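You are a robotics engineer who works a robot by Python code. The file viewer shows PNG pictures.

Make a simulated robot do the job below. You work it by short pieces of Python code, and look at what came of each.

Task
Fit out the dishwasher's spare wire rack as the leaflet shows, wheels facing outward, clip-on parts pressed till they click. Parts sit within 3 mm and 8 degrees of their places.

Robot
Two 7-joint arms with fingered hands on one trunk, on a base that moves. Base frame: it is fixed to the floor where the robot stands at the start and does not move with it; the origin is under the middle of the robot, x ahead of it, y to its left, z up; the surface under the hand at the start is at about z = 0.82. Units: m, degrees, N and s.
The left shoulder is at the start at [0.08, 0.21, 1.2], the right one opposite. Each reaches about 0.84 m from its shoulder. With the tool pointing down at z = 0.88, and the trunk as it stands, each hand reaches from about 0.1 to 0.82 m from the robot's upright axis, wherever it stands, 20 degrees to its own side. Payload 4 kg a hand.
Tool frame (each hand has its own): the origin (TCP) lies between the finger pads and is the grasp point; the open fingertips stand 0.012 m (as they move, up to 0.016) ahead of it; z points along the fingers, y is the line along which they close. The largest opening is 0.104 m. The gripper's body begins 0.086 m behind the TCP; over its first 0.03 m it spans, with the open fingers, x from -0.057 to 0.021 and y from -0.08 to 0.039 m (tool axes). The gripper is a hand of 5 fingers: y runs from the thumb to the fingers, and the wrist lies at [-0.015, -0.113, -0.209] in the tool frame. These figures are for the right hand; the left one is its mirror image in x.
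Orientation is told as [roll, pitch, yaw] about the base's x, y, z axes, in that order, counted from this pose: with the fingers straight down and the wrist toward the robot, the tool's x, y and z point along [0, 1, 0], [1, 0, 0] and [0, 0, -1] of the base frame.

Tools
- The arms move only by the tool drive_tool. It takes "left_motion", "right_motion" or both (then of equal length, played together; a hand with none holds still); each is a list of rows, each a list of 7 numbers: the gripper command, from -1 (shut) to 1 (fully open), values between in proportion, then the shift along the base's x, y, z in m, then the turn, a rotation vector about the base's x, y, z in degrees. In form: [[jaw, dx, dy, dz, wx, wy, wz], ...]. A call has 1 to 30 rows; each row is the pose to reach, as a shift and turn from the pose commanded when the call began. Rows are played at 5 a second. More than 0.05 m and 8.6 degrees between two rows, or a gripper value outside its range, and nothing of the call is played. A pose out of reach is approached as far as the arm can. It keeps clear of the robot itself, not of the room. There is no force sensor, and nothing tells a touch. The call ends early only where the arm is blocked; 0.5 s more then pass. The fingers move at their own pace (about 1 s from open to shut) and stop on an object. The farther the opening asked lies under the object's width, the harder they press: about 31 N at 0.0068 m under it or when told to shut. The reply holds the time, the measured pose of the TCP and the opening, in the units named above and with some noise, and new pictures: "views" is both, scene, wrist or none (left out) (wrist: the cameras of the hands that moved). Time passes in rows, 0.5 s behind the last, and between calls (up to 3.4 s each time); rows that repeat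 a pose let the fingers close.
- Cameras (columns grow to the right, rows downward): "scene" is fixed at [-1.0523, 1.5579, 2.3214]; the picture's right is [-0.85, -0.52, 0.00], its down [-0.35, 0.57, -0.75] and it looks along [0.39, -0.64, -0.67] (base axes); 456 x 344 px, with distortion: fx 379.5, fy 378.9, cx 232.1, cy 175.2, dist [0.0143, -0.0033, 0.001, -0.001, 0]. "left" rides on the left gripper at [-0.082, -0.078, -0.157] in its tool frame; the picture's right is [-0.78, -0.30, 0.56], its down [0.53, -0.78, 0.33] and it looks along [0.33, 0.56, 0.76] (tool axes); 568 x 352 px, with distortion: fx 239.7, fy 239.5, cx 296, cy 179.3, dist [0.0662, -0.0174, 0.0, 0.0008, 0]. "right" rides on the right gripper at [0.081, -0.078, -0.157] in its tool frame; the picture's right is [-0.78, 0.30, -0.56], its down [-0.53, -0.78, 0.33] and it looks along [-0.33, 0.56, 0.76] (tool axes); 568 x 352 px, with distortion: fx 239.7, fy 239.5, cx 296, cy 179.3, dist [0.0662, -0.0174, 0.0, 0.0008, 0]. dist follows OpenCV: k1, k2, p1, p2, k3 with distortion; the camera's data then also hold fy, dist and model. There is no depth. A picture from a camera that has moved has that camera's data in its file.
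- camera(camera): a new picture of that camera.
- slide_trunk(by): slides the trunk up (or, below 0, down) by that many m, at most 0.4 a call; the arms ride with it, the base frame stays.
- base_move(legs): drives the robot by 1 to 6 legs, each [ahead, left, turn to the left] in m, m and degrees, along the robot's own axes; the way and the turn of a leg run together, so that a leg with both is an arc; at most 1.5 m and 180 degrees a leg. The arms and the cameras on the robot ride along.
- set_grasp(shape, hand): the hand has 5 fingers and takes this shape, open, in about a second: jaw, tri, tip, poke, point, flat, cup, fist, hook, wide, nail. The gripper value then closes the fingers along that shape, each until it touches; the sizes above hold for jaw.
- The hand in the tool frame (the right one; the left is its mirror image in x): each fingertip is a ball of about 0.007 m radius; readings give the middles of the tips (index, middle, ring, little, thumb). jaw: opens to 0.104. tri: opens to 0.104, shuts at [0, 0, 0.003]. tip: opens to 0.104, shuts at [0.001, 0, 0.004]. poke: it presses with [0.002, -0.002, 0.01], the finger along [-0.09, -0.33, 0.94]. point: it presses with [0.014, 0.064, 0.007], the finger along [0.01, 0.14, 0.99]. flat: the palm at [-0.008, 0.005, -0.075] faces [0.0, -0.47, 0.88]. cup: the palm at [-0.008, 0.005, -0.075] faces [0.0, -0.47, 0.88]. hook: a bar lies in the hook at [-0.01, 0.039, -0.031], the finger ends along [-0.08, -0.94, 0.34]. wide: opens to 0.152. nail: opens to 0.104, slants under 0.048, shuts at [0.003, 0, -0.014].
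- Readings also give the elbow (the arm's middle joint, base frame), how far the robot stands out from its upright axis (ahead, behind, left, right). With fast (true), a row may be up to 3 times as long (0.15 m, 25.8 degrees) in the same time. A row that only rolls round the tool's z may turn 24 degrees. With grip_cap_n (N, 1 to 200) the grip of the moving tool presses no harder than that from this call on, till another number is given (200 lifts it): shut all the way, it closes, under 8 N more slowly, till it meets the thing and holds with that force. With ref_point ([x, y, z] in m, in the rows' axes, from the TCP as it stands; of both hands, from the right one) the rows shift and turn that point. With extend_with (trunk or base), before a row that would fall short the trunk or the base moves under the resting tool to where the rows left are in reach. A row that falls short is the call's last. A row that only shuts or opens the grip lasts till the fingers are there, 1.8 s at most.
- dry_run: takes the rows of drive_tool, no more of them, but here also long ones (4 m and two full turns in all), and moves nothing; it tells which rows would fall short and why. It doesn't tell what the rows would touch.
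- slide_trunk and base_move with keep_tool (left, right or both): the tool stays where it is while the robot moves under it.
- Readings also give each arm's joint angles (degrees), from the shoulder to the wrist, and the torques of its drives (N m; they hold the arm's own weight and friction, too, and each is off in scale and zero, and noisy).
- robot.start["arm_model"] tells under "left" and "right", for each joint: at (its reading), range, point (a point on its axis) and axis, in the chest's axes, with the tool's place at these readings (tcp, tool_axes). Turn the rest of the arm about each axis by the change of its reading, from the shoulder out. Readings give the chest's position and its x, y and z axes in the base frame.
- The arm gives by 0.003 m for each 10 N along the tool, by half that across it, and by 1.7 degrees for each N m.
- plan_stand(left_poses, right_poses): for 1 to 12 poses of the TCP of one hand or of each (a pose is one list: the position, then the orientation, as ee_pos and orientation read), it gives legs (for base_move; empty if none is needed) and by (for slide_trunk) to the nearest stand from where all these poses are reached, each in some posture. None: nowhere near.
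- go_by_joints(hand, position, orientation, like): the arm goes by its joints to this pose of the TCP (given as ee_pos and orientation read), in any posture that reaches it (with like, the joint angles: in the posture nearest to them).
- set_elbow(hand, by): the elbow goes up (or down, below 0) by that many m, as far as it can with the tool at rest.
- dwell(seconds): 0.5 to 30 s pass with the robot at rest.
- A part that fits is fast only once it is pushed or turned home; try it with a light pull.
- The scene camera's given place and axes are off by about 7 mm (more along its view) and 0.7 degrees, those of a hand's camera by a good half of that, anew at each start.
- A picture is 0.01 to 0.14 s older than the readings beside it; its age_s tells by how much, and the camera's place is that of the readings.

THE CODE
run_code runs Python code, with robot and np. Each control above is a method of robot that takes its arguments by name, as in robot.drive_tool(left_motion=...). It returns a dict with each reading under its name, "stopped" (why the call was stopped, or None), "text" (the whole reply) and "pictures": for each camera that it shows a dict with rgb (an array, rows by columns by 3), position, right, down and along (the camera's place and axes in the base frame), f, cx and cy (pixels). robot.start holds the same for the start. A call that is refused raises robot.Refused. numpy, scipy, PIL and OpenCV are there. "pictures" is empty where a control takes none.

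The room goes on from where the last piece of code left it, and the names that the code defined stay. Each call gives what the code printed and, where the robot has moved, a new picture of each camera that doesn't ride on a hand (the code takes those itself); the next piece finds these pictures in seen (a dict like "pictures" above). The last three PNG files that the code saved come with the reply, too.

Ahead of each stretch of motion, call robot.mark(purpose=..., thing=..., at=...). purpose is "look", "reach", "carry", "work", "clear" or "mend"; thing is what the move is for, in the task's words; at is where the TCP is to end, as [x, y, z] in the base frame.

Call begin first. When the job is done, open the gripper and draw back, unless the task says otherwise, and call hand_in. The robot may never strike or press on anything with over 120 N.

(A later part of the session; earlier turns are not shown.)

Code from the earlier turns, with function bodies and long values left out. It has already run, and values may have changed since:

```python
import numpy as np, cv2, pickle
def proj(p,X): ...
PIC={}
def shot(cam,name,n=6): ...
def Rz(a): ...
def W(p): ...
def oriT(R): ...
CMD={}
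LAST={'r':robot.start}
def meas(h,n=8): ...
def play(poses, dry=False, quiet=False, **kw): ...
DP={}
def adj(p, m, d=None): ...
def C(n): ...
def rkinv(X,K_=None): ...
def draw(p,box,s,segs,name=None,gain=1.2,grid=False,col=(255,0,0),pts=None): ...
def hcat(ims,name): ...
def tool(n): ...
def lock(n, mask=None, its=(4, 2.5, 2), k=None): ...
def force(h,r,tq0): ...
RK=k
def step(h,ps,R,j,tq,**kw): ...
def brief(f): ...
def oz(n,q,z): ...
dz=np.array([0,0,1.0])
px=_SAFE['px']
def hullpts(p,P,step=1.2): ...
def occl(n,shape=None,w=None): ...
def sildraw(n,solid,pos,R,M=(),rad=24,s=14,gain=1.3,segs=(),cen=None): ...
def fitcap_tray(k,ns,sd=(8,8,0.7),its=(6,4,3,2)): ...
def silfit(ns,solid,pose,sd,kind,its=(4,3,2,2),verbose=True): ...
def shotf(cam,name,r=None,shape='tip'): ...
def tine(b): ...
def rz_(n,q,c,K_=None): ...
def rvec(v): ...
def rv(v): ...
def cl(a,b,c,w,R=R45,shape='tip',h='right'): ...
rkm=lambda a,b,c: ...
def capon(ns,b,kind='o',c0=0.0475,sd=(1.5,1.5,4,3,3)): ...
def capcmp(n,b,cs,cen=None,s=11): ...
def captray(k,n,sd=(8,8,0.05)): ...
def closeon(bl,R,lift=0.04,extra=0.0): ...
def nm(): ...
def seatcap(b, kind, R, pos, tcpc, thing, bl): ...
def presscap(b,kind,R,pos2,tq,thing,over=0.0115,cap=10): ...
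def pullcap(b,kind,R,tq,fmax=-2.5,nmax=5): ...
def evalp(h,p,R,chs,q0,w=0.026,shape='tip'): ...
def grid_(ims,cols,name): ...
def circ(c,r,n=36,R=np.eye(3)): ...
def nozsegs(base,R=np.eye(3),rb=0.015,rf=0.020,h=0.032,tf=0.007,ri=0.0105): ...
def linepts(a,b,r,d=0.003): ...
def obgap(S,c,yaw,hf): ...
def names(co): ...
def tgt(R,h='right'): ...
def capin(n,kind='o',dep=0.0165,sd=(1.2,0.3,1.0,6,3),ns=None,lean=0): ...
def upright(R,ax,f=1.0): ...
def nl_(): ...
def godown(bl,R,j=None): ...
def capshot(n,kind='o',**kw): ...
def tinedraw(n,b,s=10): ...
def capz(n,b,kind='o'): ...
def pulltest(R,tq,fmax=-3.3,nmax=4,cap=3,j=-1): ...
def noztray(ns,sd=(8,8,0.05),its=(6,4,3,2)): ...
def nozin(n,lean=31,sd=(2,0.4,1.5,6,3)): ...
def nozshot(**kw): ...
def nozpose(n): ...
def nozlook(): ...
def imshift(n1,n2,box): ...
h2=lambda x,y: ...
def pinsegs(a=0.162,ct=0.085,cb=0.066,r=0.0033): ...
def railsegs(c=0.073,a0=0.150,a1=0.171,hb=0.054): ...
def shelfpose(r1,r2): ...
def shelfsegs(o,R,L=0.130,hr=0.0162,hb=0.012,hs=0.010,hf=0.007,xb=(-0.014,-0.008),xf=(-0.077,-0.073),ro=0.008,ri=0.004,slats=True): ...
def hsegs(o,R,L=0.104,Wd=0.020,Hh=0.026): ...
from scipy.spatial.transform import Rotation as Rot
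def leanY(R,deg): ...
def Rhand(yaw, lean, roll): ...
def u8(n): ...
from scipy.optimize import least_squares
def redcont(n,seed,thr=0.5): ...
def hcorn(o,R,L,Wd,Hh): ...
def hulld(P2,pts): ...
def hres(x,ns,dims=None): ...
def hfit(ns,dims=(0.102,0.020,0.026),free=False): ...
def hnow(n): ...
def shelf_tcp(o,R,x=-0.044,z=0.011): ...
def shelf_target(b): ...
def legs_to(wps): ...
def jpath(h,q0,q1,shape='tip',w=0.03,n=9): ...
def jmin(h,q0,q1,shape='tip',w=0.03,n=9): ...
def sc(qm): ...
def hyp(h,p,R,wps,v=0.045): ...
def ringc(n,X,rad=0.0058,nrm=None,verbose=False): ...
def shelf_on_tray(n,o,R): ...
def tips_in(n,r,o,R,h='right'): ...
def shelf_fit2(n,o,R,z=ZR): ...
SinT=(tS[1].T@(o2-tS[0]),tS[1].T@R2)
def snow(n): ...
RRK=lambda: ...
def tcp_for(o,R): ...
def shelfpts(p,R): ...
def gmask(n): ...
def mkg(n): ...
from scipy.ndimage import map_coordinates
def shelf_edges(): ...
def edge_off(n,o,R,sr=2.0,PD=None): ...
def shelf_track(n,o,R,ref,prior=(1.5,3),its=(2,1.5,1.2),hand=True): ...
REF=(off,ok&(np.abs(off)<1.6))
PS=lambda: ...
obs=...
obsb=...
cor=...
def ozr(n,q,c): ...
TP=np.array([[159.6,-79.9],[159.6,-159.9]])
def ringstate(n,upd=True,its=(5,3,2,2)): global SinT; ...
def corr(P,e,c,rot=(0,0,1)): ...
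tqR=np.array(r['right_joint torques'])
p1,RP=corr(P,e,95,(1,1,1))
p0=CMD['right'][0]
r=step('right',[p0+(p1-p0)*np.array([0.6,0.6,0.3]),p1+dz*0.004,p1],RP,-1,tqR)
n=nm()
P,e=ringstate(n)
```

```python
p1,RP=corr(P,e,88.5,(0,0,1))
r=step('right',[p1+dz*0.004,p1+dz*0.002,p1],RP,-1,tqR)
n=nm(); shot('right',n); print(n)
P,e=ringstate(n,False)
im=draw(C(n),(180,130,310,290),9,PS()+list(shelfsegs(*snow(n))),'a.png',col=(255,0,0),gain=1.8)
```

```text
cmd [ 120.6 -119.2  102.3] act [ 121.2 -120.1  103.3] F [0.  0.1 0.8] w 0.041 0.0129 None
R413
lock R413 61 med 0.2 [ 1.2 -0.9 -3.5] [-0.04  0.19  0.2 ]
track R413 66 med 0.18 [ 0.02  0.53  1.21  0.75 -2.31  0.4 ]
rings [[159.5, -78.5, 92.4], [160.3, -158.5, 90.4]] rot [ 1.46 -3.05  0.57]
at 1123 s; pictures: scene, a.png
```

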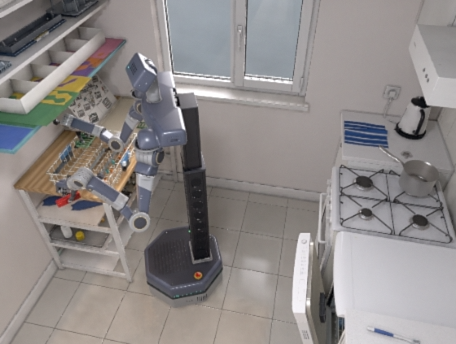

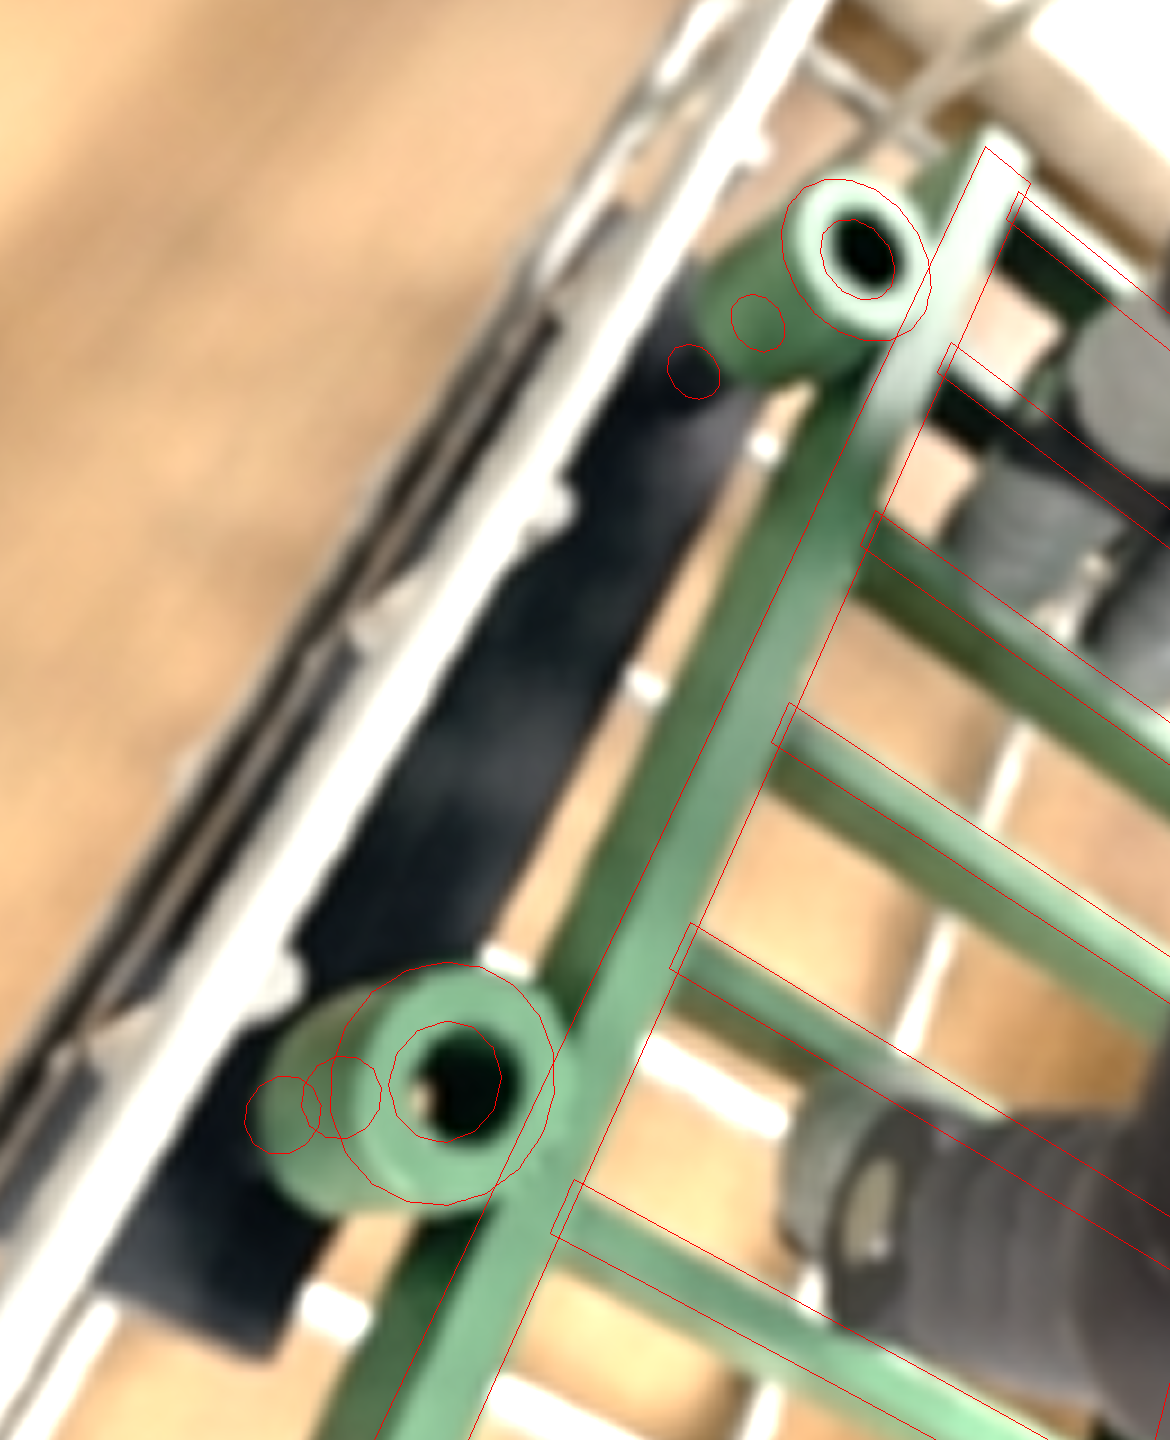

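```python
def ringview(n,o,R,s=1,half=20,sc=20,gain=2.0,pa=0.1596):
    X=o+R@np.array([0,s*0.04,0.008]); q=proj(C(n),X[None])[0]; box=(int(q[0]-half),int(q[1]-half),int(q[0]+half),int(q[1]+half))
    def cs(c,r,Rr): 
        t=np.linspace(0,2*np.pi,33); P=c+(np.c_[np.cos(t),np.sin(t),0*t]*r)@Rr.T; return list(zip(P[:-1],P[1:]))
    sg=cs(o+R@np.array([0,s*0.04,0.016]),0.004,R)+cs(o+R@np.array([0,s*0.04,0.016]),0.008,R)+cs(o+R@np.array([0,s*0.04,0]),0.004,R)+cs(o+R@np.array([0,s*0.04,0]),0.008,R)
    im=draw(C(n),box,sc,sg,col=(255,0,0),gain=gain)
    from PIL import ImageDraw
    d=ImageDraw.Draw(im); b=(rkinv(X)*1000)[1]; b=round(b/80)*80
    for c in (90.5,73):
        for a_,b_ in cs(rkm(pa*1000,b,c),0.0034,np.eye(3)):
            p=(proj(C(n),np.array([a_,b_]))-box[:2]+0.5)*sc; d.line(p.ravel().tolist(),fill=(0,255,255))
    return im
ims=[]
SP={}
for k in ('R411','R412','R413'):
    SP[k]=shelf_track(k,*snow(k),REF,its=(3,2,1.5,1.2))
for s in (1,-1):
    for k in ('R411','R412','R413'): ims.append(ringview(k,*SP[k],s,half=20,sc=15))
grid_(ims,3,'a.png')
```

```text
track R411 67 med 0.18 [-0.45 -0.99 -0.83 -1.02  0.64  0.33]
track R412 68 med 0.21 [ 0.05  0.21  0.43  0.19  0.19 -0.04]
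track R413 68 med 0.16 [ 0.12  0.61  1.46  0.93 -2.27  0.38]
at 1123 s; pictures: a.png
```

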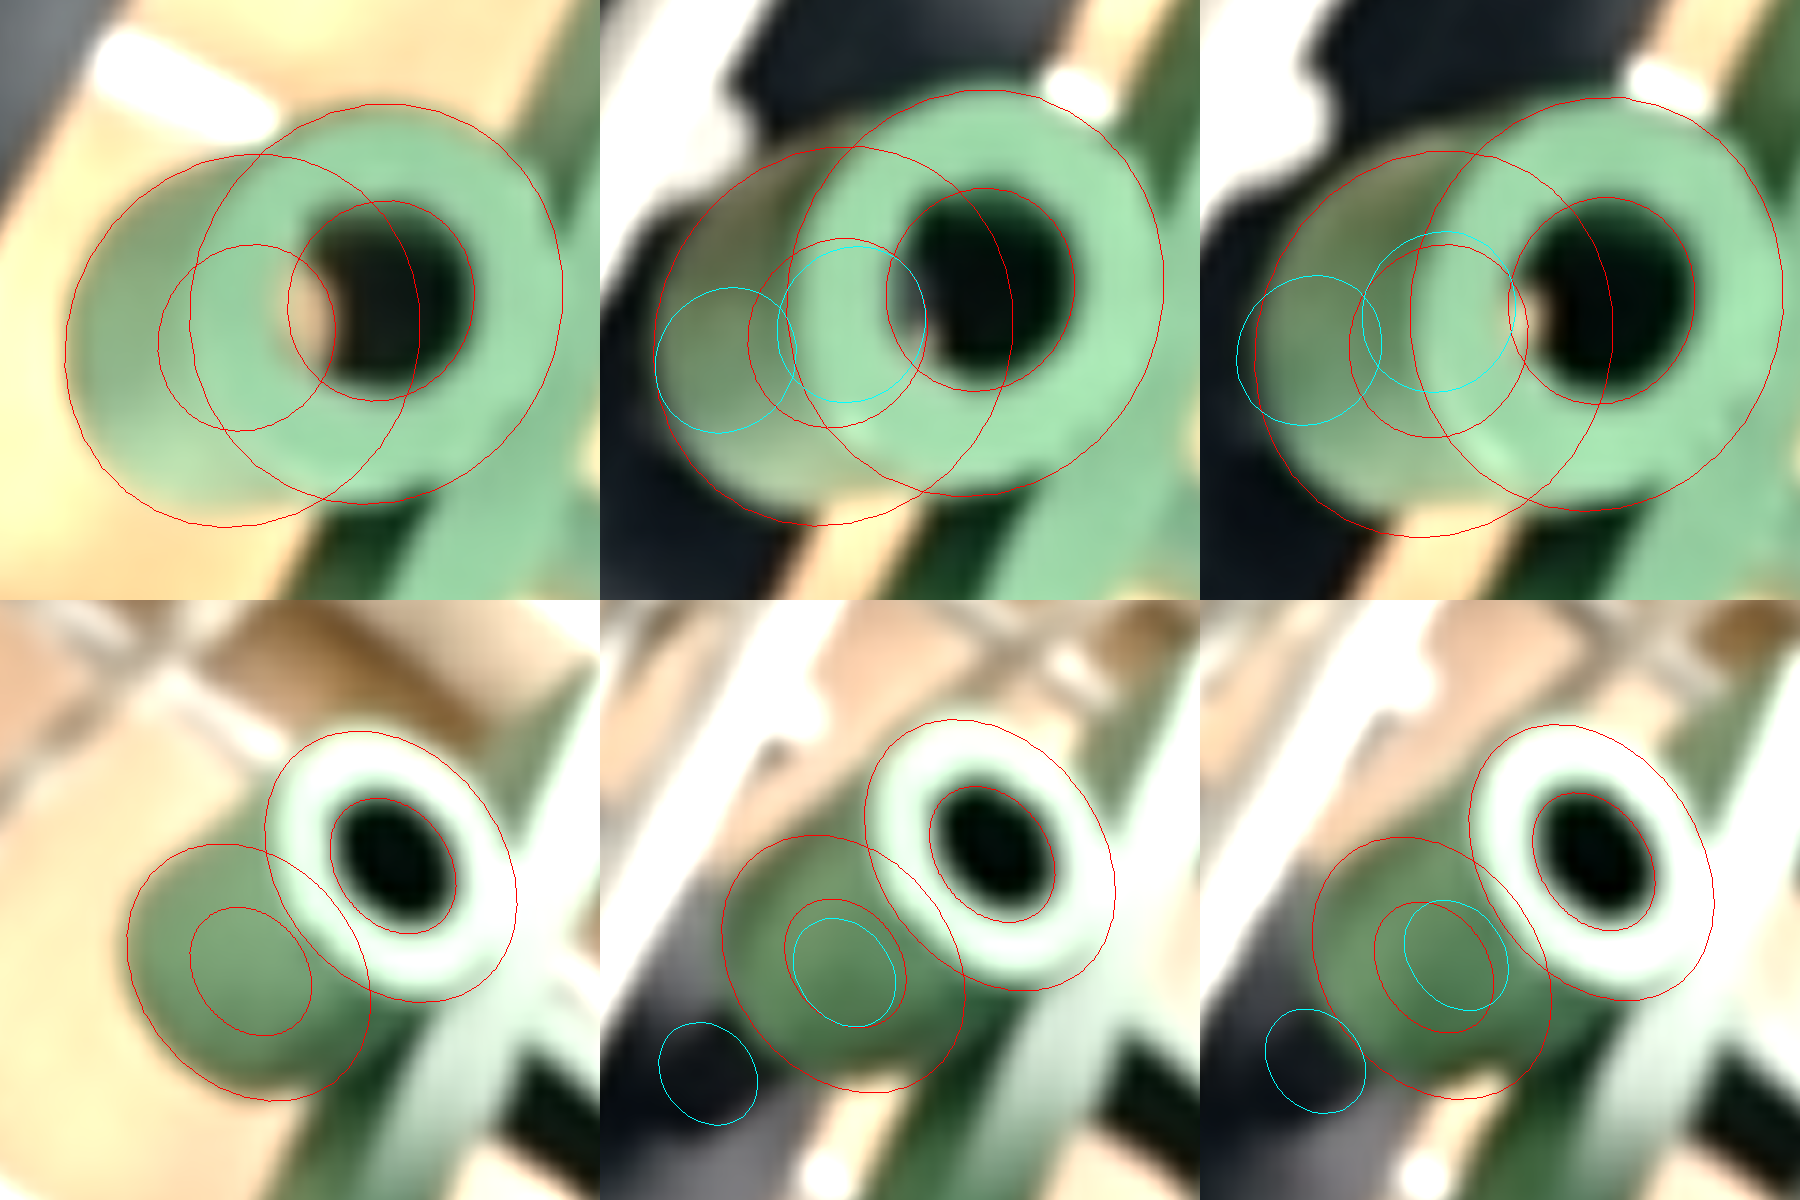

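```python
brief(adj); brief(C); brief(tool); brief(shot)
def ncc_off(n0,n1,X,hw=7,sr=4,nrm=np.array([0,0,1.]),mask0=None):
    c0,c1=C(n0),C(n1); d=np.linalg.norm(X-c1['position']); st=d/240*0.5
    e1=np.cross(nrm,[1,0.1,0]); e1/=np.linalg.norm(e1); e2=np.cross(nrm,e1)
    g=np.arange(-2*hw,2*hw+1)*st; G=X+g[:,None,None]*e1+g[None,:,None]*e2; G=G.reshape(-1,3)
    q0,q1=proj(c0,G),proj(c1,G)
    I0=np.sqrt(PIC[n0]['rgb'].astype(float).mean(2).clip(0)); I1=np.sqrt(PIC[n1]['rgb'].astype(float).mean(2).clip(0))
    a=map_coordinates(I0,q0[:,::-1].T,order=1); a=a-a.mean(); a/=np.linalg.norm(a)
    def sc(dx,dy):
        b=map_coordinates(I1,(q1+[dx,dy])[:,::-1].T,order=1); b=b-b.mean(); return a@b/np.linalg.norm(b)
    bs=max(((sc(x,y),x,y) for x in np.arange(-sr,sr+.1,1) for y in np.arange(-sr,sr+.1,1)))
    for s in (0.5,0.25,0.125): bs=max(((sc(bs[1]+x*s,bs[2]+y*s),bs[1]+x*s,bs[2]+y*s) for x in(-1,0,1) for y in(-1,0,1)))
    return bs
FE={'railcorner':rkm(151.3,-64.4,73),'stub120':rkm(174,-120,110),'stub80':rkm(174,-80,110),'stub160':rkm(174,-160,110),'rimcorner':rkm(176.5,-218,112),'stub40':rkm(174,-40,110)}
for k in ('R412','R413'):
    DP[k]=DP['R411'].copy()
    print(k,{f_:np.round(ncc_off('R411',k,X,hw=5),2).tolist() for f_,X in FE.items()})
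rs=list(railsegs(0.073,0.1513,0.175,0.0553))+[(rkm(176.5,-218,111.8),rkm(176.5,0,111.8)),(rkm(176.5,-218,111.8),rkm(0,-218,111.8))]+[(rkm(173.7,b,111.8),rkm(173.7,b,73)) for b in (-40,-80,-120,-160)]
hcat([draw(C(k),(150,100,290,300),6,rs+PS(),col=(255,0,0),gain=1.5) for k in ('R411','R413')],'a.png')
```

```text
adj : Rc p call1 =>R; np array|self p 'position' [] call1 R, m None 3 binary_s @ 0.001 * + =>pos, R; cv2 Rodrigues|self np radians|self m 3 None binary_s call1 call1 0 [] @ =>R; d pop_jump cv2 Rodrigues|self np radians|self d 3 None binary_s call1 call1 0 [] =>dR; toolof p call1 0 [] =>c, c; dR, pos c - @ + d None 3 binary_s 0.001 * + =>pos, dR; R @ =>R; dict p call1 =>q, q; update|self pos, R None None build_sl 0 build_tu [] R None None build_sl 1 build_tu [] R None None build_sl 2 build_tu [] ('position', 'right', 'do call4 q RET

C : isinstance n str call2 to_bool pop_jump PIC n [] jump_for n =>p; adj p MOUNT p 'cam' [] [] isinstance n str call2 to_bool pop_jump DP get|self n call1 call3 RET None call3 RET

tool : isinstance n str call2 to_bool pop_jump PIC n [] jump_for n =>p; toolof adj p np zeros|self 6 call1 isinstance n str call2 to_bool pop_jump DP get|self n call1 call3 call1 RET None call3 call1 RET

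shot : range n call1 get_iter i swap build_li swap get_iter for_iter =>i; robot camera|self cam ('camera',) call1 list_app jump_bac =>ps; =>i; ps get_iter r swap build_li swap get_iter for_iter =>r, r; 'pictures' [] cam [] list_app jump_bac =>pp; =>r; dict pp -1 [] call1 =>p; np mean|self pp get_iter q swap build_li swap get_iter for_iter =>q, q; 'rgb' [] astype|self np float32 call1 list_app jump_bac swap =>q; 0 call2 p 'rgb' =>; ('position', 'right', 'do get_iter for_iter =>k; np mean|self pp get_iter q swap build_li swap get_iter for_iter =>q, q; k [] list_app jump_bac swap =>q; 0 call2 p, k =>; jump_bac cam, p 'cam' =>; ('left_ee_pos', 'left_ori get_iter for_iter =>k; k, ps -1 [] contains pop_jump jump_bac np mean|self ps get_iter r swap build_li swap get_iter for_iter =>r, r; k [] list_app jump_bac swap =>r; 0 call2 p, k =>; jump_bac p PIC name =>; p RET swap swap =>i; reraise swap swap =>r; reraise swap swap =>q; reraise swap swap =>q; reraise swap swap =>r; reraise

R412 {'railcorner': [0.96, -2.75, -1.0], 'stub120': [0.98, -1.5, -1.5], 'stub80': [0.97, -2.38, -0.75], 'stub160': [0.96, -1.5, -1.25], 'rimcorner': [0.94, -1.5, -0.62], 'stub40': [0.83, -4.38, 2.5]}
R413 {'railcorner': [0.98, 0.0, -1.12], 'stub120': [0.99, 1.25, -1.25], 'stub80': [0.99, 0.75, -0.75], 'stub160': [0.97, 0.75, -1.25], 'rimcorner': [0.94, 0.75, -1.0], 'stub40': [0.75, -1.12, 2.25]}
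at 1123 s; pictures: a.png
```

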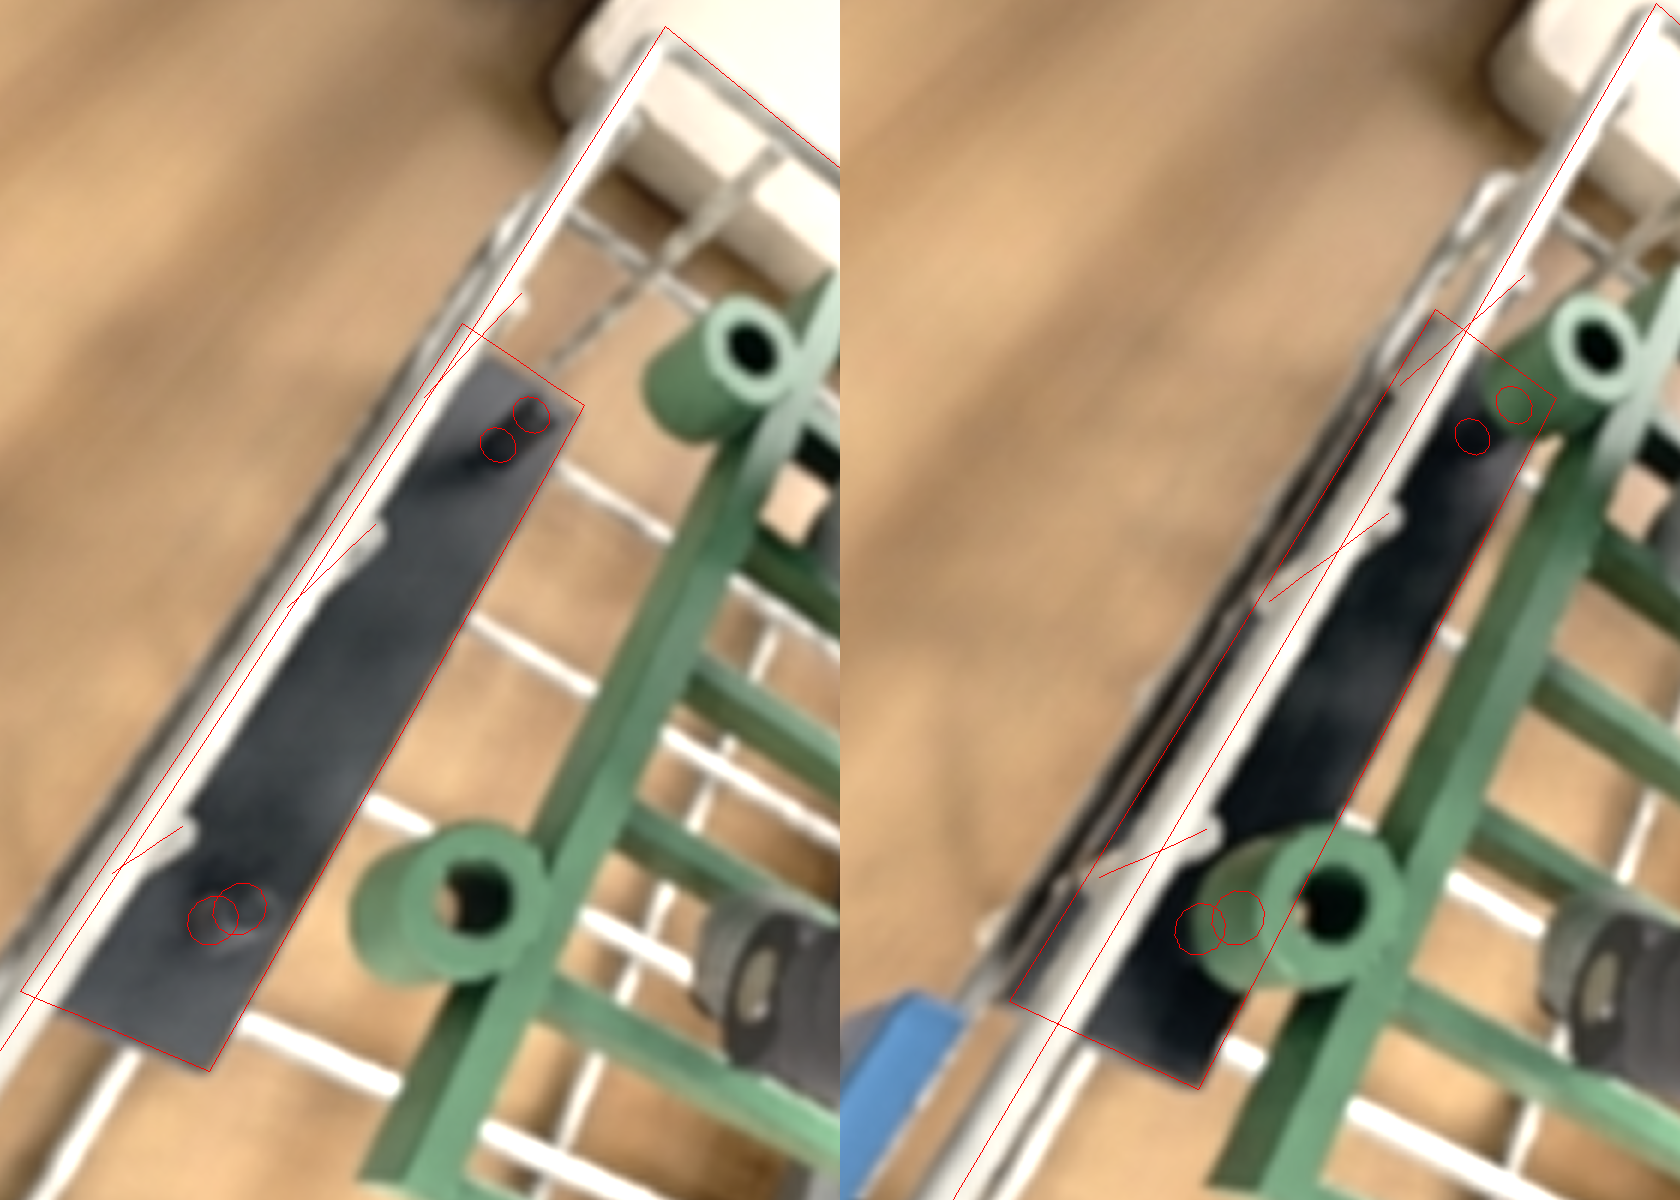

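```python
def arcfit(n,o,R,s,z,rr,t0,t1,m=24,fixr=None,show=False):
    t=np.linspace(t0,t1,m); x=np.zeros(3)
    if fixr is not None: x[2]=fixr
    for sr in (2.5,1.5,1.2):
        EP=np.c_[(rr+x[2])*np.cos(t)+x[0],s*40+(rr+x[2])*np.sin(t)+x[1],np.full(m,z)]/1000; ED=np.c_[-np.sin(t),np.cos(t),0*t]
        e,nr,off,ok,g=edge_off(n,o,R,sr,(EP,ED))
        def fr(y):
            EP=np.c_[(rr+y[2])*np.cos(t)+y[0],s*40+(rr+y[2])*np.sin(t)+y[1],np.full(m,z)]/1000
            return np.r_[((e-proj(C(n),o+EP@R.T))*nr).sum(1)[ok]/0.3,(y[2]-(fixr or 0))*(30 if fixr is not None else 0.5)]
        s_=least_squares(fr,x,loss='cauchy'); x=s_.x
    X=o+R@np.array([x[0],s*40+x[1],z])/1000
    return x,proj(C(n),X[None])[0],int(ok.sum()),np.median(np.abs(s_.fun))*0.3,e[ok]
for k in ('R409','R410','R411','R412','R413'):
    o,R=SP[k] if k in SP else shelf_track(k,*snow(k),REF,its=(3,2,1.5,1.2))
    for s in (1,-1):
        a=arcfit(k,o,R,s,16,4,0,2*np.pi*23/24); b=arcfit(k,o,R,s,0,8,-0.9 if s==1 else -0.2,2.1 if s==1 else 2.5,fixr=0.0); c=arcfit(k,o,R,s,0,8,-0.9 if s==1 else -0.2,2.1 if s==1 else 2.5)
        print(k,s,'top hole',a[0].round(2),a[1].round(1),a[2],'| bottom',b[0].round(2),b[1].round(1),b[2],round(b[3],2),'| free',c[0].round(2),c[1].round(1))
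PT=[W(oz('R411',np.array(obs[('R411',b)]),RK['z']+0.088)) for b in (-80,-160)]
for k,offs in (('R412',[(-2.55,-0.9),(-1.6,-1.25)]),('R413',[(0.4,-0.9),(0.7,-1.2)])):
    print(k,[[(proj(C(k),(X+dz*h)[None])[0]+of).round(1).tolist() for h in (0,0.003)] for X,of in zip(PT,offs)])
```

```text
track R409 97 med 0.06 [-1.1  -1.26 -0.35 -0.79  1.52  0.91]
R409 1 top hole [ 0.   -0.06 -0.28] [230.3 250.2] 24 | bottom [ 0.17 -0.04  0.01] [221.3 252.7] 15 0.1 | free [-0.1  -0.25  0.3 ] [221.8 252.6]
R409 -1 top hole [ 0.07 -0.48 -0.63] [274.8 158. ] 24 | bottom [0.19 0.48 0.  ] [265. 166.] 14 0.09 | free [0.02 0.34 0.21] [265.3 166. ]
track R410 59 med 0.15 [-0.77 -0.73 -0.34 -0.27  0.79  0.94]
R410 1 top hole [ 0.09  0.04 -0.17] [230.  250.7] 21 | bottom [ 0.12 -0.25 -0.  ] [221. 253.] 3 0.0 | free [ 0.13 -0.23 -0.01] [221. 253.]
R410 -1 top hole [ 0.07 -0.42 -0.69] [274.4 158.2] 24 | bottom [ 1.95  1.27 -0.  ] [262.5 165.7] 3 0.02 | free [ 1.94  1.28 -0.01] [262.5 165.7]
R411 1 top hole [ 0.11 -0.22 -0.35] [229.  249.1] 20 | bottom [ 0.22 -0.02 -0.  ] [219.8 251.8] 17 0.06 | free [ 0.3  -0.02 -0.07] [219.7 251.7]
R411 -1 top hole [ 0.07 -0.4  -0.74] [274.9 157.8] 24 | bottom [ 0.36  0.09 -0.01] [264.9 165.1] 24 0.07 | free [ 0.69  0.75 -0.62] [264.3 165.4]
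R412 1 top hole [ 1.13 -0.53 -0.38] [229.1 249.2] 22 | bottom [ 1.75 -0.32  0.01] [218.8 252. ] 21 0.21 | free [ 1.36 -0.62  0.33] [219.5 251.8]
R412 -1 top hole [ 1.05 -1.75 -0.75] [274.9 157.9] 24 | bottom [ 1.   -0.24  0.  ] [264.6 166.4] 11 0.07 | free [ 0.2  -0.7   0.79] [265.6 166.6]
R413 1 top hole [-0.86 -1.53 -0.43] [231.7 250. ] 22 | bottom [-0.16 -1.42  0.01] [220.1 252.3] 22 0.17 | free [-0.64 -1.75  0.5 ] [220.9 252.2]
R413 -1 top hole [-1.   -0.73  1.73] [274.9 159.9] 18 | bottom [ 0.37 -2.38 -0.  ] [263.9 164.4] 12 0.09 | free [ 0.92 -3.45  1.  ] [263.9 163.1]
R412 [[[218.1, 253.5], [219.7, 253.0]], [[262.0, 168.1], [263.6, 166.9]]]
R413 [[[218.3, 252.8], [219.8, 252.4]], [[263.6, 166.1], [265.3, 164.9]]]
at 1123 s; pictures: none, as the robot has not moved
```

```python
def nudge(da=0,db=0,dc=0,yaw=0,pitch=0,roll=0,k=2,j=-1):
    p,R=CMD['right'][0],CMD['right'][1]; m=p+R@SinT[0]; out=[]
    for i in range(1,k+1):
        s=i/k; dR=Rot.from_rotvec(RRK()@np.array([roll,pitch,yaw])*s,degrees=True).as_matrix()
        out.append((m+RRK()@np.array([da,db,dc])/1000*s-dR@R@SinT[0],dR@R,j))
    if k>1: play_=out
    r=play({'right':out},quiet=True); LAST['r']=r
    mm=meas('right',4)
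    print('cmd',(rkinv(out[-1][0])*1000).round(1),'act',(rkinv(mm[0])*1000).round(1),'F',(force('right',r,tqR)@Rz(RK['yaw'])).round(1),'w',r['right_grip_width'],r['stopped'])
    return r
def reg(n,ref='R411',fe=None,sr=5):
    """translate camera so that near features match the reference picture"""
    fe=fe or {k:v for k,v in FE.items() if k!='stub40'}
    DP[n]=DP[ref].copy()
    for it in range(2):
        O=[(X,ncc_off(ref,n,X,hw=5,sr=sr if it==0 else 2)) for X in fe.values()]; O=[(X,o) for X,o in O if o[0]>0.88]
        X=np.array([a for a,_ in O]); q=proj(C(n),X)+np.array([o[1:] for _,o in O]); d0=DP[n].copy()
        def fr(y):
            DP[n]=d0+y; return np.r_[(proj(C(n),X)-q).ravel()/0.25,(DP[n]-DP[ref])[:3]/2,(DP[n]-DP[ref])[3:]/0.25]
        s=least_squares(fr,np.zeros(6),loss='soft_l1'); DP[n]=d0+s.x
    print('reg',n,len(O),(DP[n]-DP[ref]).round(2),'res %.2f'%(np.abs(s.fun[:-6]).max()*0.25))
def look(ref='R411',fe=None,PTs=None,show=True):
    n=nm(); shot('right',n); reg(n,ref,fe)
    o,R=shelf_track(n,*snow(n),REF,prior=(2,5),its=(3.5,2.5,1.5,1.2)); SP[n]=(o,R)
    print('rings',[(rkinv(o+R@np.array([0,s*0.04,0]))*1000).round(1).tolist() for s in (1,-1)],'rot',Rot.from_matrix(RRK().T@R).as_rotvec(degrees=True).round(1))
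    for s,X in zip((1,-1),PTs or PT):
        a=arcfit(n,o,R,s,16,4,0,2*np.pi*23/24,fixr=-0.4 if s==1 else -0.7); b=arcfit(n,o,R,s,0,8,-0.9 if s==1 else -0.2,2.1 if s==1 else 2.5,fixr=0.2)
        print('  ring',s,'top',a[1].round(1),'bottom',b[1].round(1),b[2],'pin 88/91',[proj(C(n),(X+dz*h)[None])[0].round(1).tolist() for h in (0,0.003)])
    if show: hcat([ringview(n,o,R,s,half=22,sc=18) for s in (1,-1)],'a.png')
    return n
for k in ('R412','R413'): reg(k)
r=nudge(da=1.0,yaw=-0.4,dc=-0.3)
n=look()
```

```text
reg R412 5 [-1.48 -0.69  0.28 -0.25  0.24  0.12] res 0.59
reg R413 5 [-0.35  0.3  -0.83 -0.07  0.38  0.05] res 0.49
cmd [ 121.6 -118.9  102. ] act [ 121.7 -118.9  103. ] F [-0.2  0.1 -0.1] w 0.041 None
reg R414 5 [ 0.07 -0.48 -0.54 -0.02  0.51  0.09] res 0.53
track R414 65 med 0.22 [-0.42  0.16  0.55  0.23 -2.77  0.99]
rings [[159.5, -78.5, 93.8], [160.4, -158.5, 92.4]] rot [ 1.1 -3.2  0.5]
  ring 1 top [232.4 250.9] bottom [221.1 253. ] 22 pin 88/91 [[219.5, 253.4], [221.1, 253.0]]
  ring -1 top [276.1 157.7] bottom [263.4 163.8] 18 pin 88/91 [[263.7, 166.4], [265.4, 165.2]]
at 1124 s; pictures: scene, a.png
```

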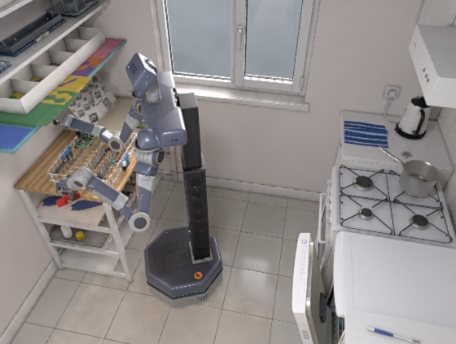

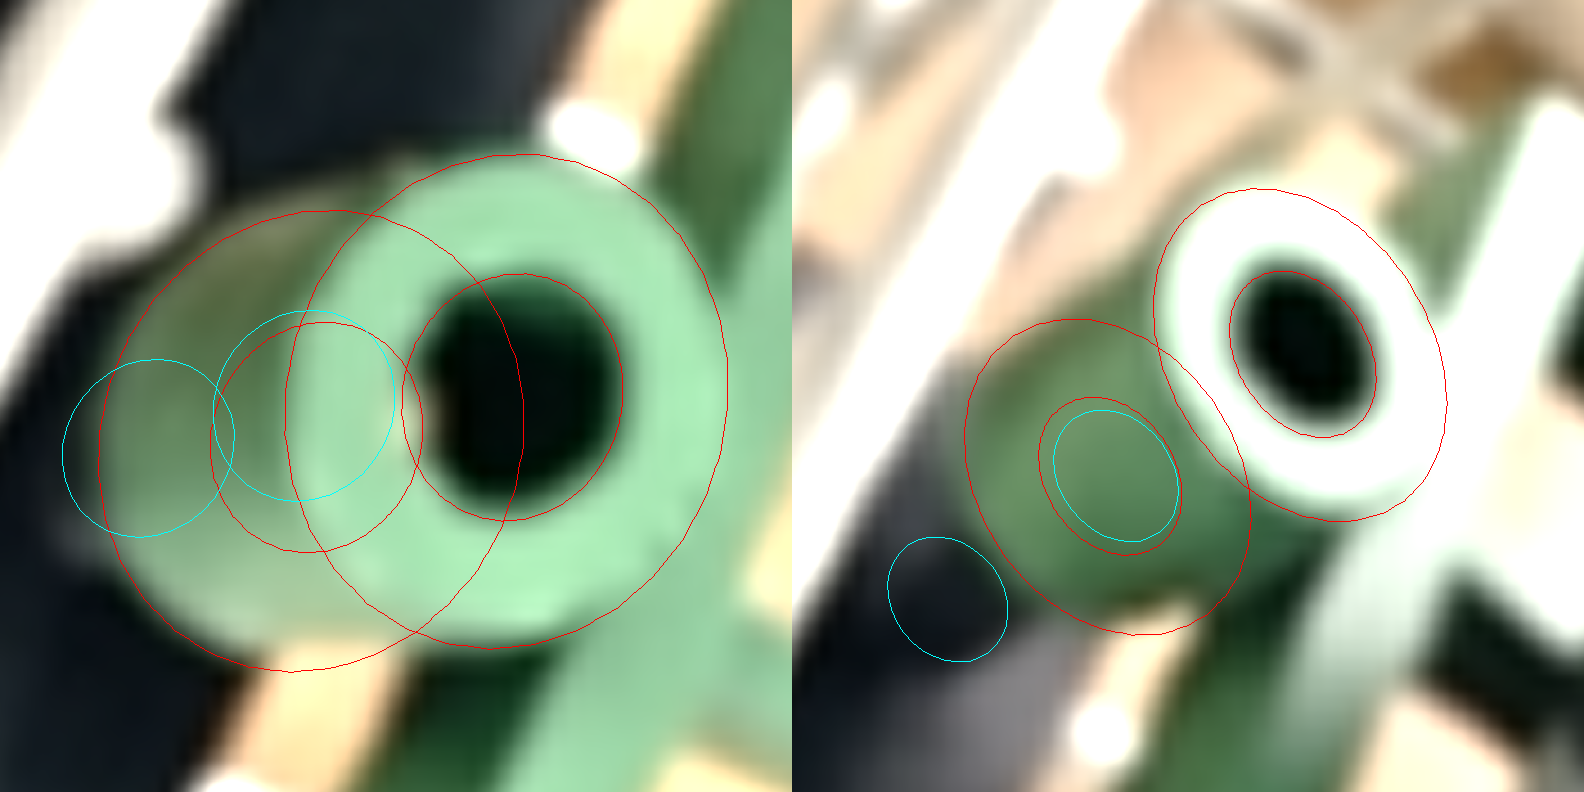

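```python
PT=[W(oz('R411',np.array(obs[('R411',-80)]),RK['z']+0.090)),rkm(159.7,-159.4,90)]
print([(rkinv(X)*1000).round(1) for X in PT], proj(C('R411'),PT[1][None]))
r=nudge(dc=2.4,k=1)
def look(ref='R411',fe=None,show=True):
    n=nm(); shot('right',n,10); reg(n,ref,fe)
    o,R=shelf_track(n,*snow(n),REF,prior=(2,5),its=(3.5,2.5,1.5,1.2)); SP[n]=(o,R)
    print('rings',[(rkinv(o+R@np.array([0,s*0.04,0]))*1000).round(1).tolist() for s in (1,-1)],'rot',Rot.from_matrix(RRK().T@R).as_rotvec(degrees=True).round(1))
    for s,X in zip((1,-1),PT):
        a=arcfit(n,o,R,s,16,4,0,2*np.pi*23/24,fixr=-0.4 if s==1 else -0.7); b=arcfit(n,o,R,s,0,8,-0.9 if s==1 else -0.2,2.1 if s==1 else 2.5,fixr=0.2)
        c=(rkinv(X)*1000); est=a[1]+(np.array([-9.2,2.7]) if s==1 else np.array([-10.0,7.4]))
        print('  ring',s,'top',a[1].round(1),'bottom',b[1].round(1),b[2],'pin',proj(C(n),X[None])[0].round(1),'off arc',(ozr(n,b[1],c[2])-c)[:2].round(1),'off top',(ozr(n,est,c[2])-c)[:2].round(1),'per mm up',(ozr(n,est,c[2]+1)-ozr(n,est,c[2]))[:2].round(2))
    if show: hcat([ringview(n,o,R,s,half=22,sc=18) for s in (1,-1)],'a.png')
    return n
n=look()
```

```text
[array([159.4, -79.1,  90. ]), array([ 159.7, -159.4,   90. ])] [[239.89054627 168.14092301]]
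cmd [ 121.6 -118.9  104.4] act [ 121.1 -120.2  105.2] F [ 0.6 -0.3 -1.3] w 0.041 None
reg R415 5 [ 0.52  0.19 -0.67 -0.08  0.27  0.12] res 0.50
track R415 67 med 0.22 [-0.19  0.52  0.78  0.72 -0.64  0.81]
rings [[159.8, -79.0, 95.2], [160.4, -159.0, 93.2]] rot [ 1.5 -1.2  0.4]
  ring 1 top [230.6 250.9] bottom [220.6 253.2] 21 pin [218.2 255. ] off arc [-0.9 -1.7] off top [-1.5 -1.8] per mm up [0.3 0.3]
  ring -1 top [274.6 158.1] bottom [262.5 164.7] 17 pin [263.4 167.3] off arc [ 1.8 -1.7] off top [-0.1 -2.3] per mm up [0.2 0.7]
at 1124 s; pictures: scene, a.png
```

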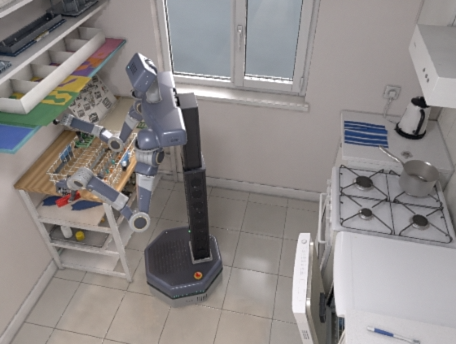

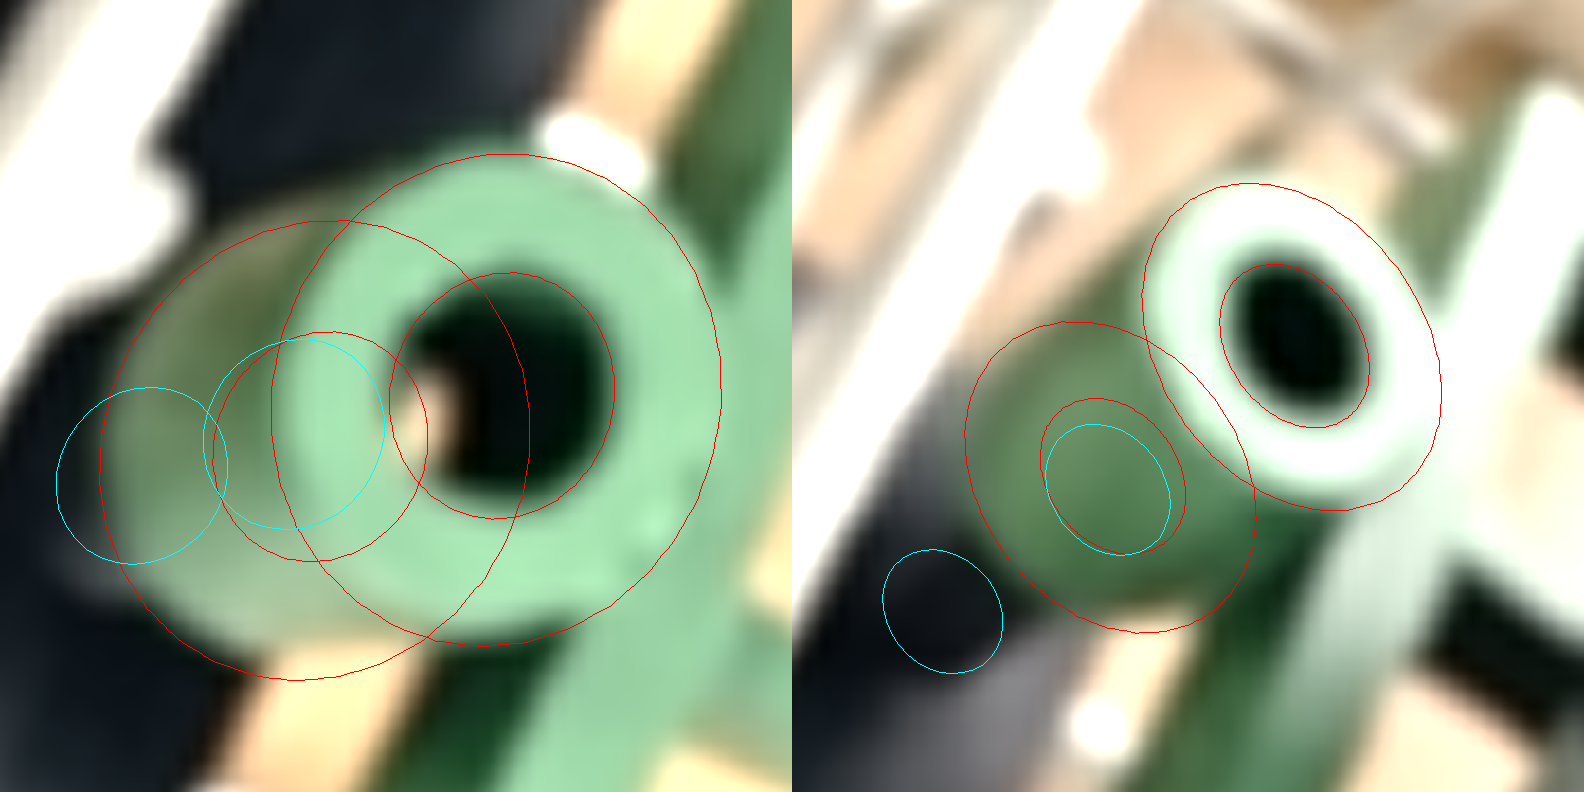

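```python
r=nudge(da=0.3,db=1.2,yaw=-1.3,dc=0.3,k=1)
n=look()
```

```text
cmd [ 121.8 -116.9  104.7] act [ 122.1 -118.1  104.8] F [ 0.6 -0.3 -0.8] w 0.041 None
reg R416 5 [ 0.4   0.38  0.38 -0.02  0.41  0.15] res 1.10
track R416 74 med 0.23 [ 0.13  0.72  1.24  1.08 -0.71  0.62]
rings [[161.8, -77.1, 96.6], [160.9, -157.1, 93.9]] rot [ 1.9 -1.1 -0.7]
  ring 1 top [230.4 250.7] bottom [220.  252.8] 17 pin [221.2 253.6] off arc [ 1.  -0.1] off top [-0.  -0.1] per mm up [0.3 0.2]
  ring -1 top [274.5 158.1] bottom [262.9 164.9] 17 pin [264.2 166.2] off arc [ 1.5 -0.3] off top [-0.  -0.9] per mm up [0.2 0.7]
at 1125 s; pictures: scene, a.png
```

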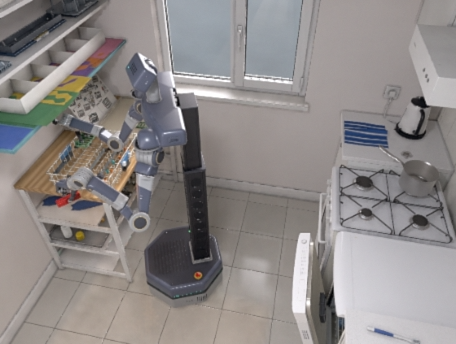

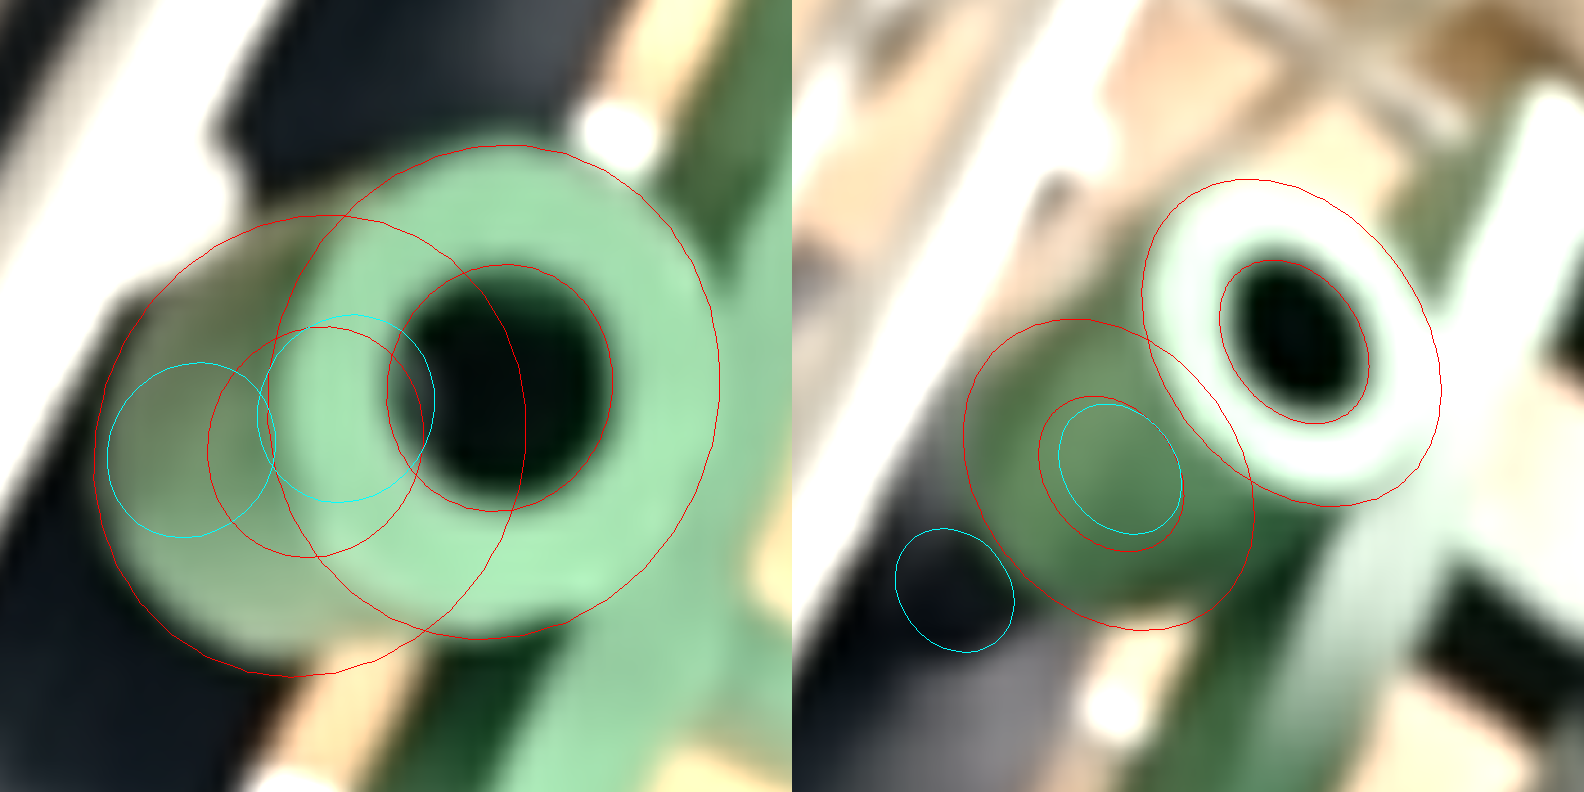

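```python
r=nudge(da=-0.9,db=-0.5,dc=-3.0,k=2)
n=look()
```

```text
cmd [ 120.9 -117.4  101.7] act [ 121.7 -118.7  103.5] F [ 0.   0.4 -0.2] w 0.041 None
reg R417 5 [-0.57  0.36 -0.06  0.    0.49  0.05] res 0.99
track R417 70 med 0.22 [-0.14 -0.44 -0.46 -0.06 -2.33  0.51]
rings [[160.5, -78.8, 93.2], [159.4, -158.8, 92.1]] rot [ 0.8 -2.6 -0.8]
  ring 1 top [231.1 249.6] bottom [220.1 252.1] 21 pin [220.3 252.9] off arc [ 0.4 -0.5] off top [-0.8 -0.8] per mm up [0.3 0.2]
  ring -1 top [275.7 157.3] bottom [263.6 163.8] 13 pin [263.9 164.8] off arc [ 0.6 -0.7] off top [-1.4 -1.2] per mm up [0.3 0.7]
at 1125 s; pictures: scene, a.png
```

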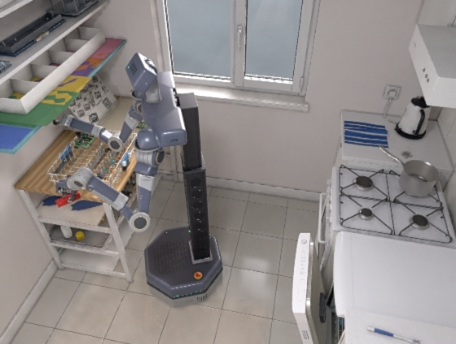

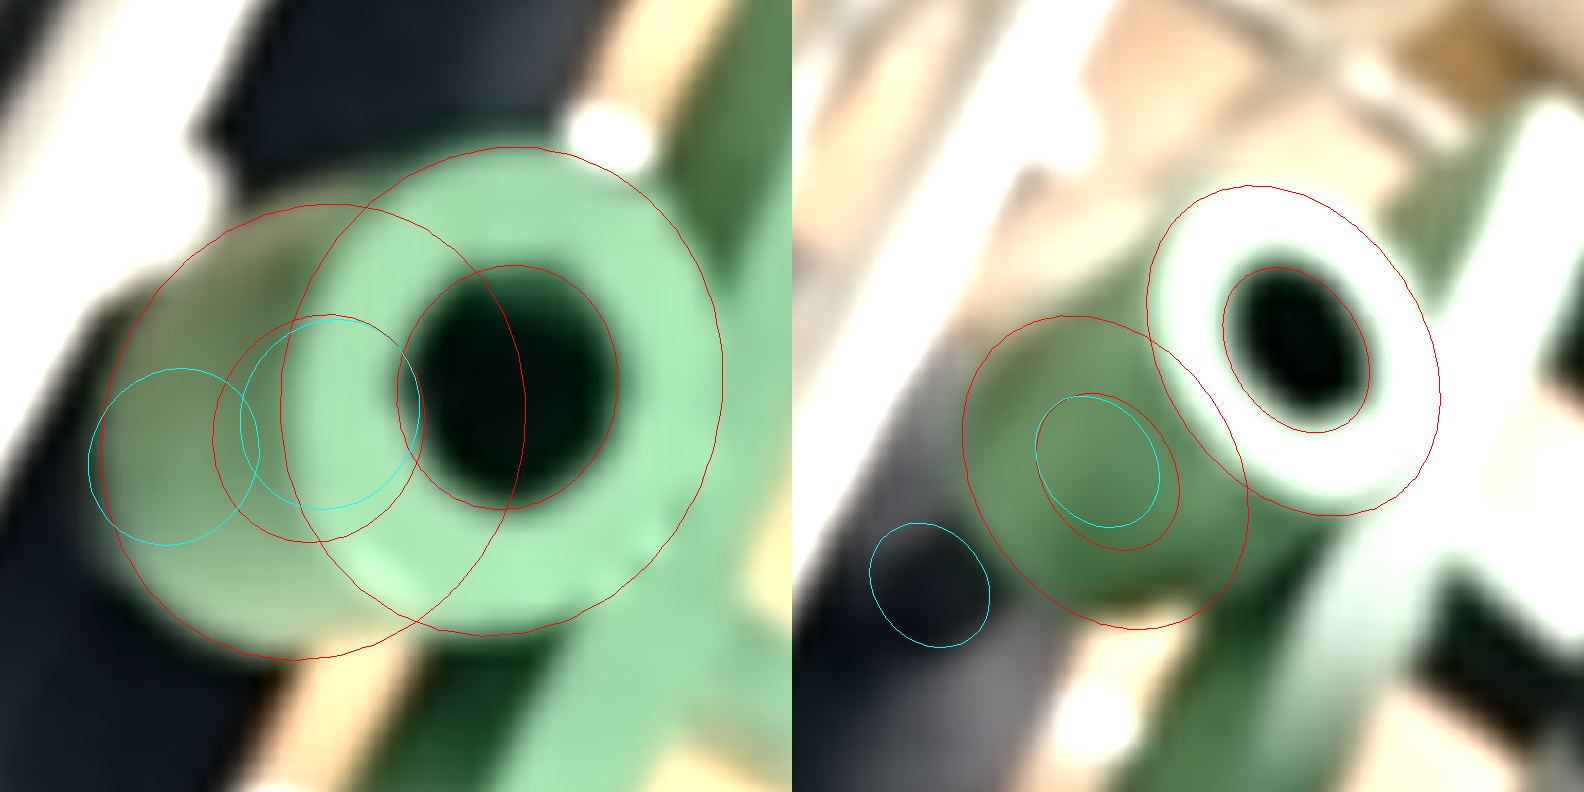

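```python
r=nudge(db=1.4,dc=0.3,k=2)
n=look()
```

```text
cmd [ 120.9 -116.   102. ] act [ 122.3 -118.2  102.7] F [ 0.6  0.1 -0.4] w 0.041 None
reg R418 5 [-1.15  0.56  1.32 -0.08  0.53 -0.04] res 0.82
track R418 70 med 0.16 [ 0.44  0.67  1.05  1.19 -1.77 -0.09]
rings [[161.6, -77.0, 95.9], [159.6, -156.9, 93.0]] rot [ 2.  -2.1 -1.5]
  ring 1 top [230.3 249.1] bottom [219.5 251.5] 22 pin [220.8 251.7] off arc [0.9 0.2] off top [-0.2 -0.1] per mm up [0.3 0.2]
  ring -1 top [275.4 157.4] bottom [263.3 163.9] 14 pin [264.  164.3] off arc [0.7 0.1] off top [-1.3 -0.5] per mm up [0.2 0.8]
at 1126 s; pictures: scene, a.png
```

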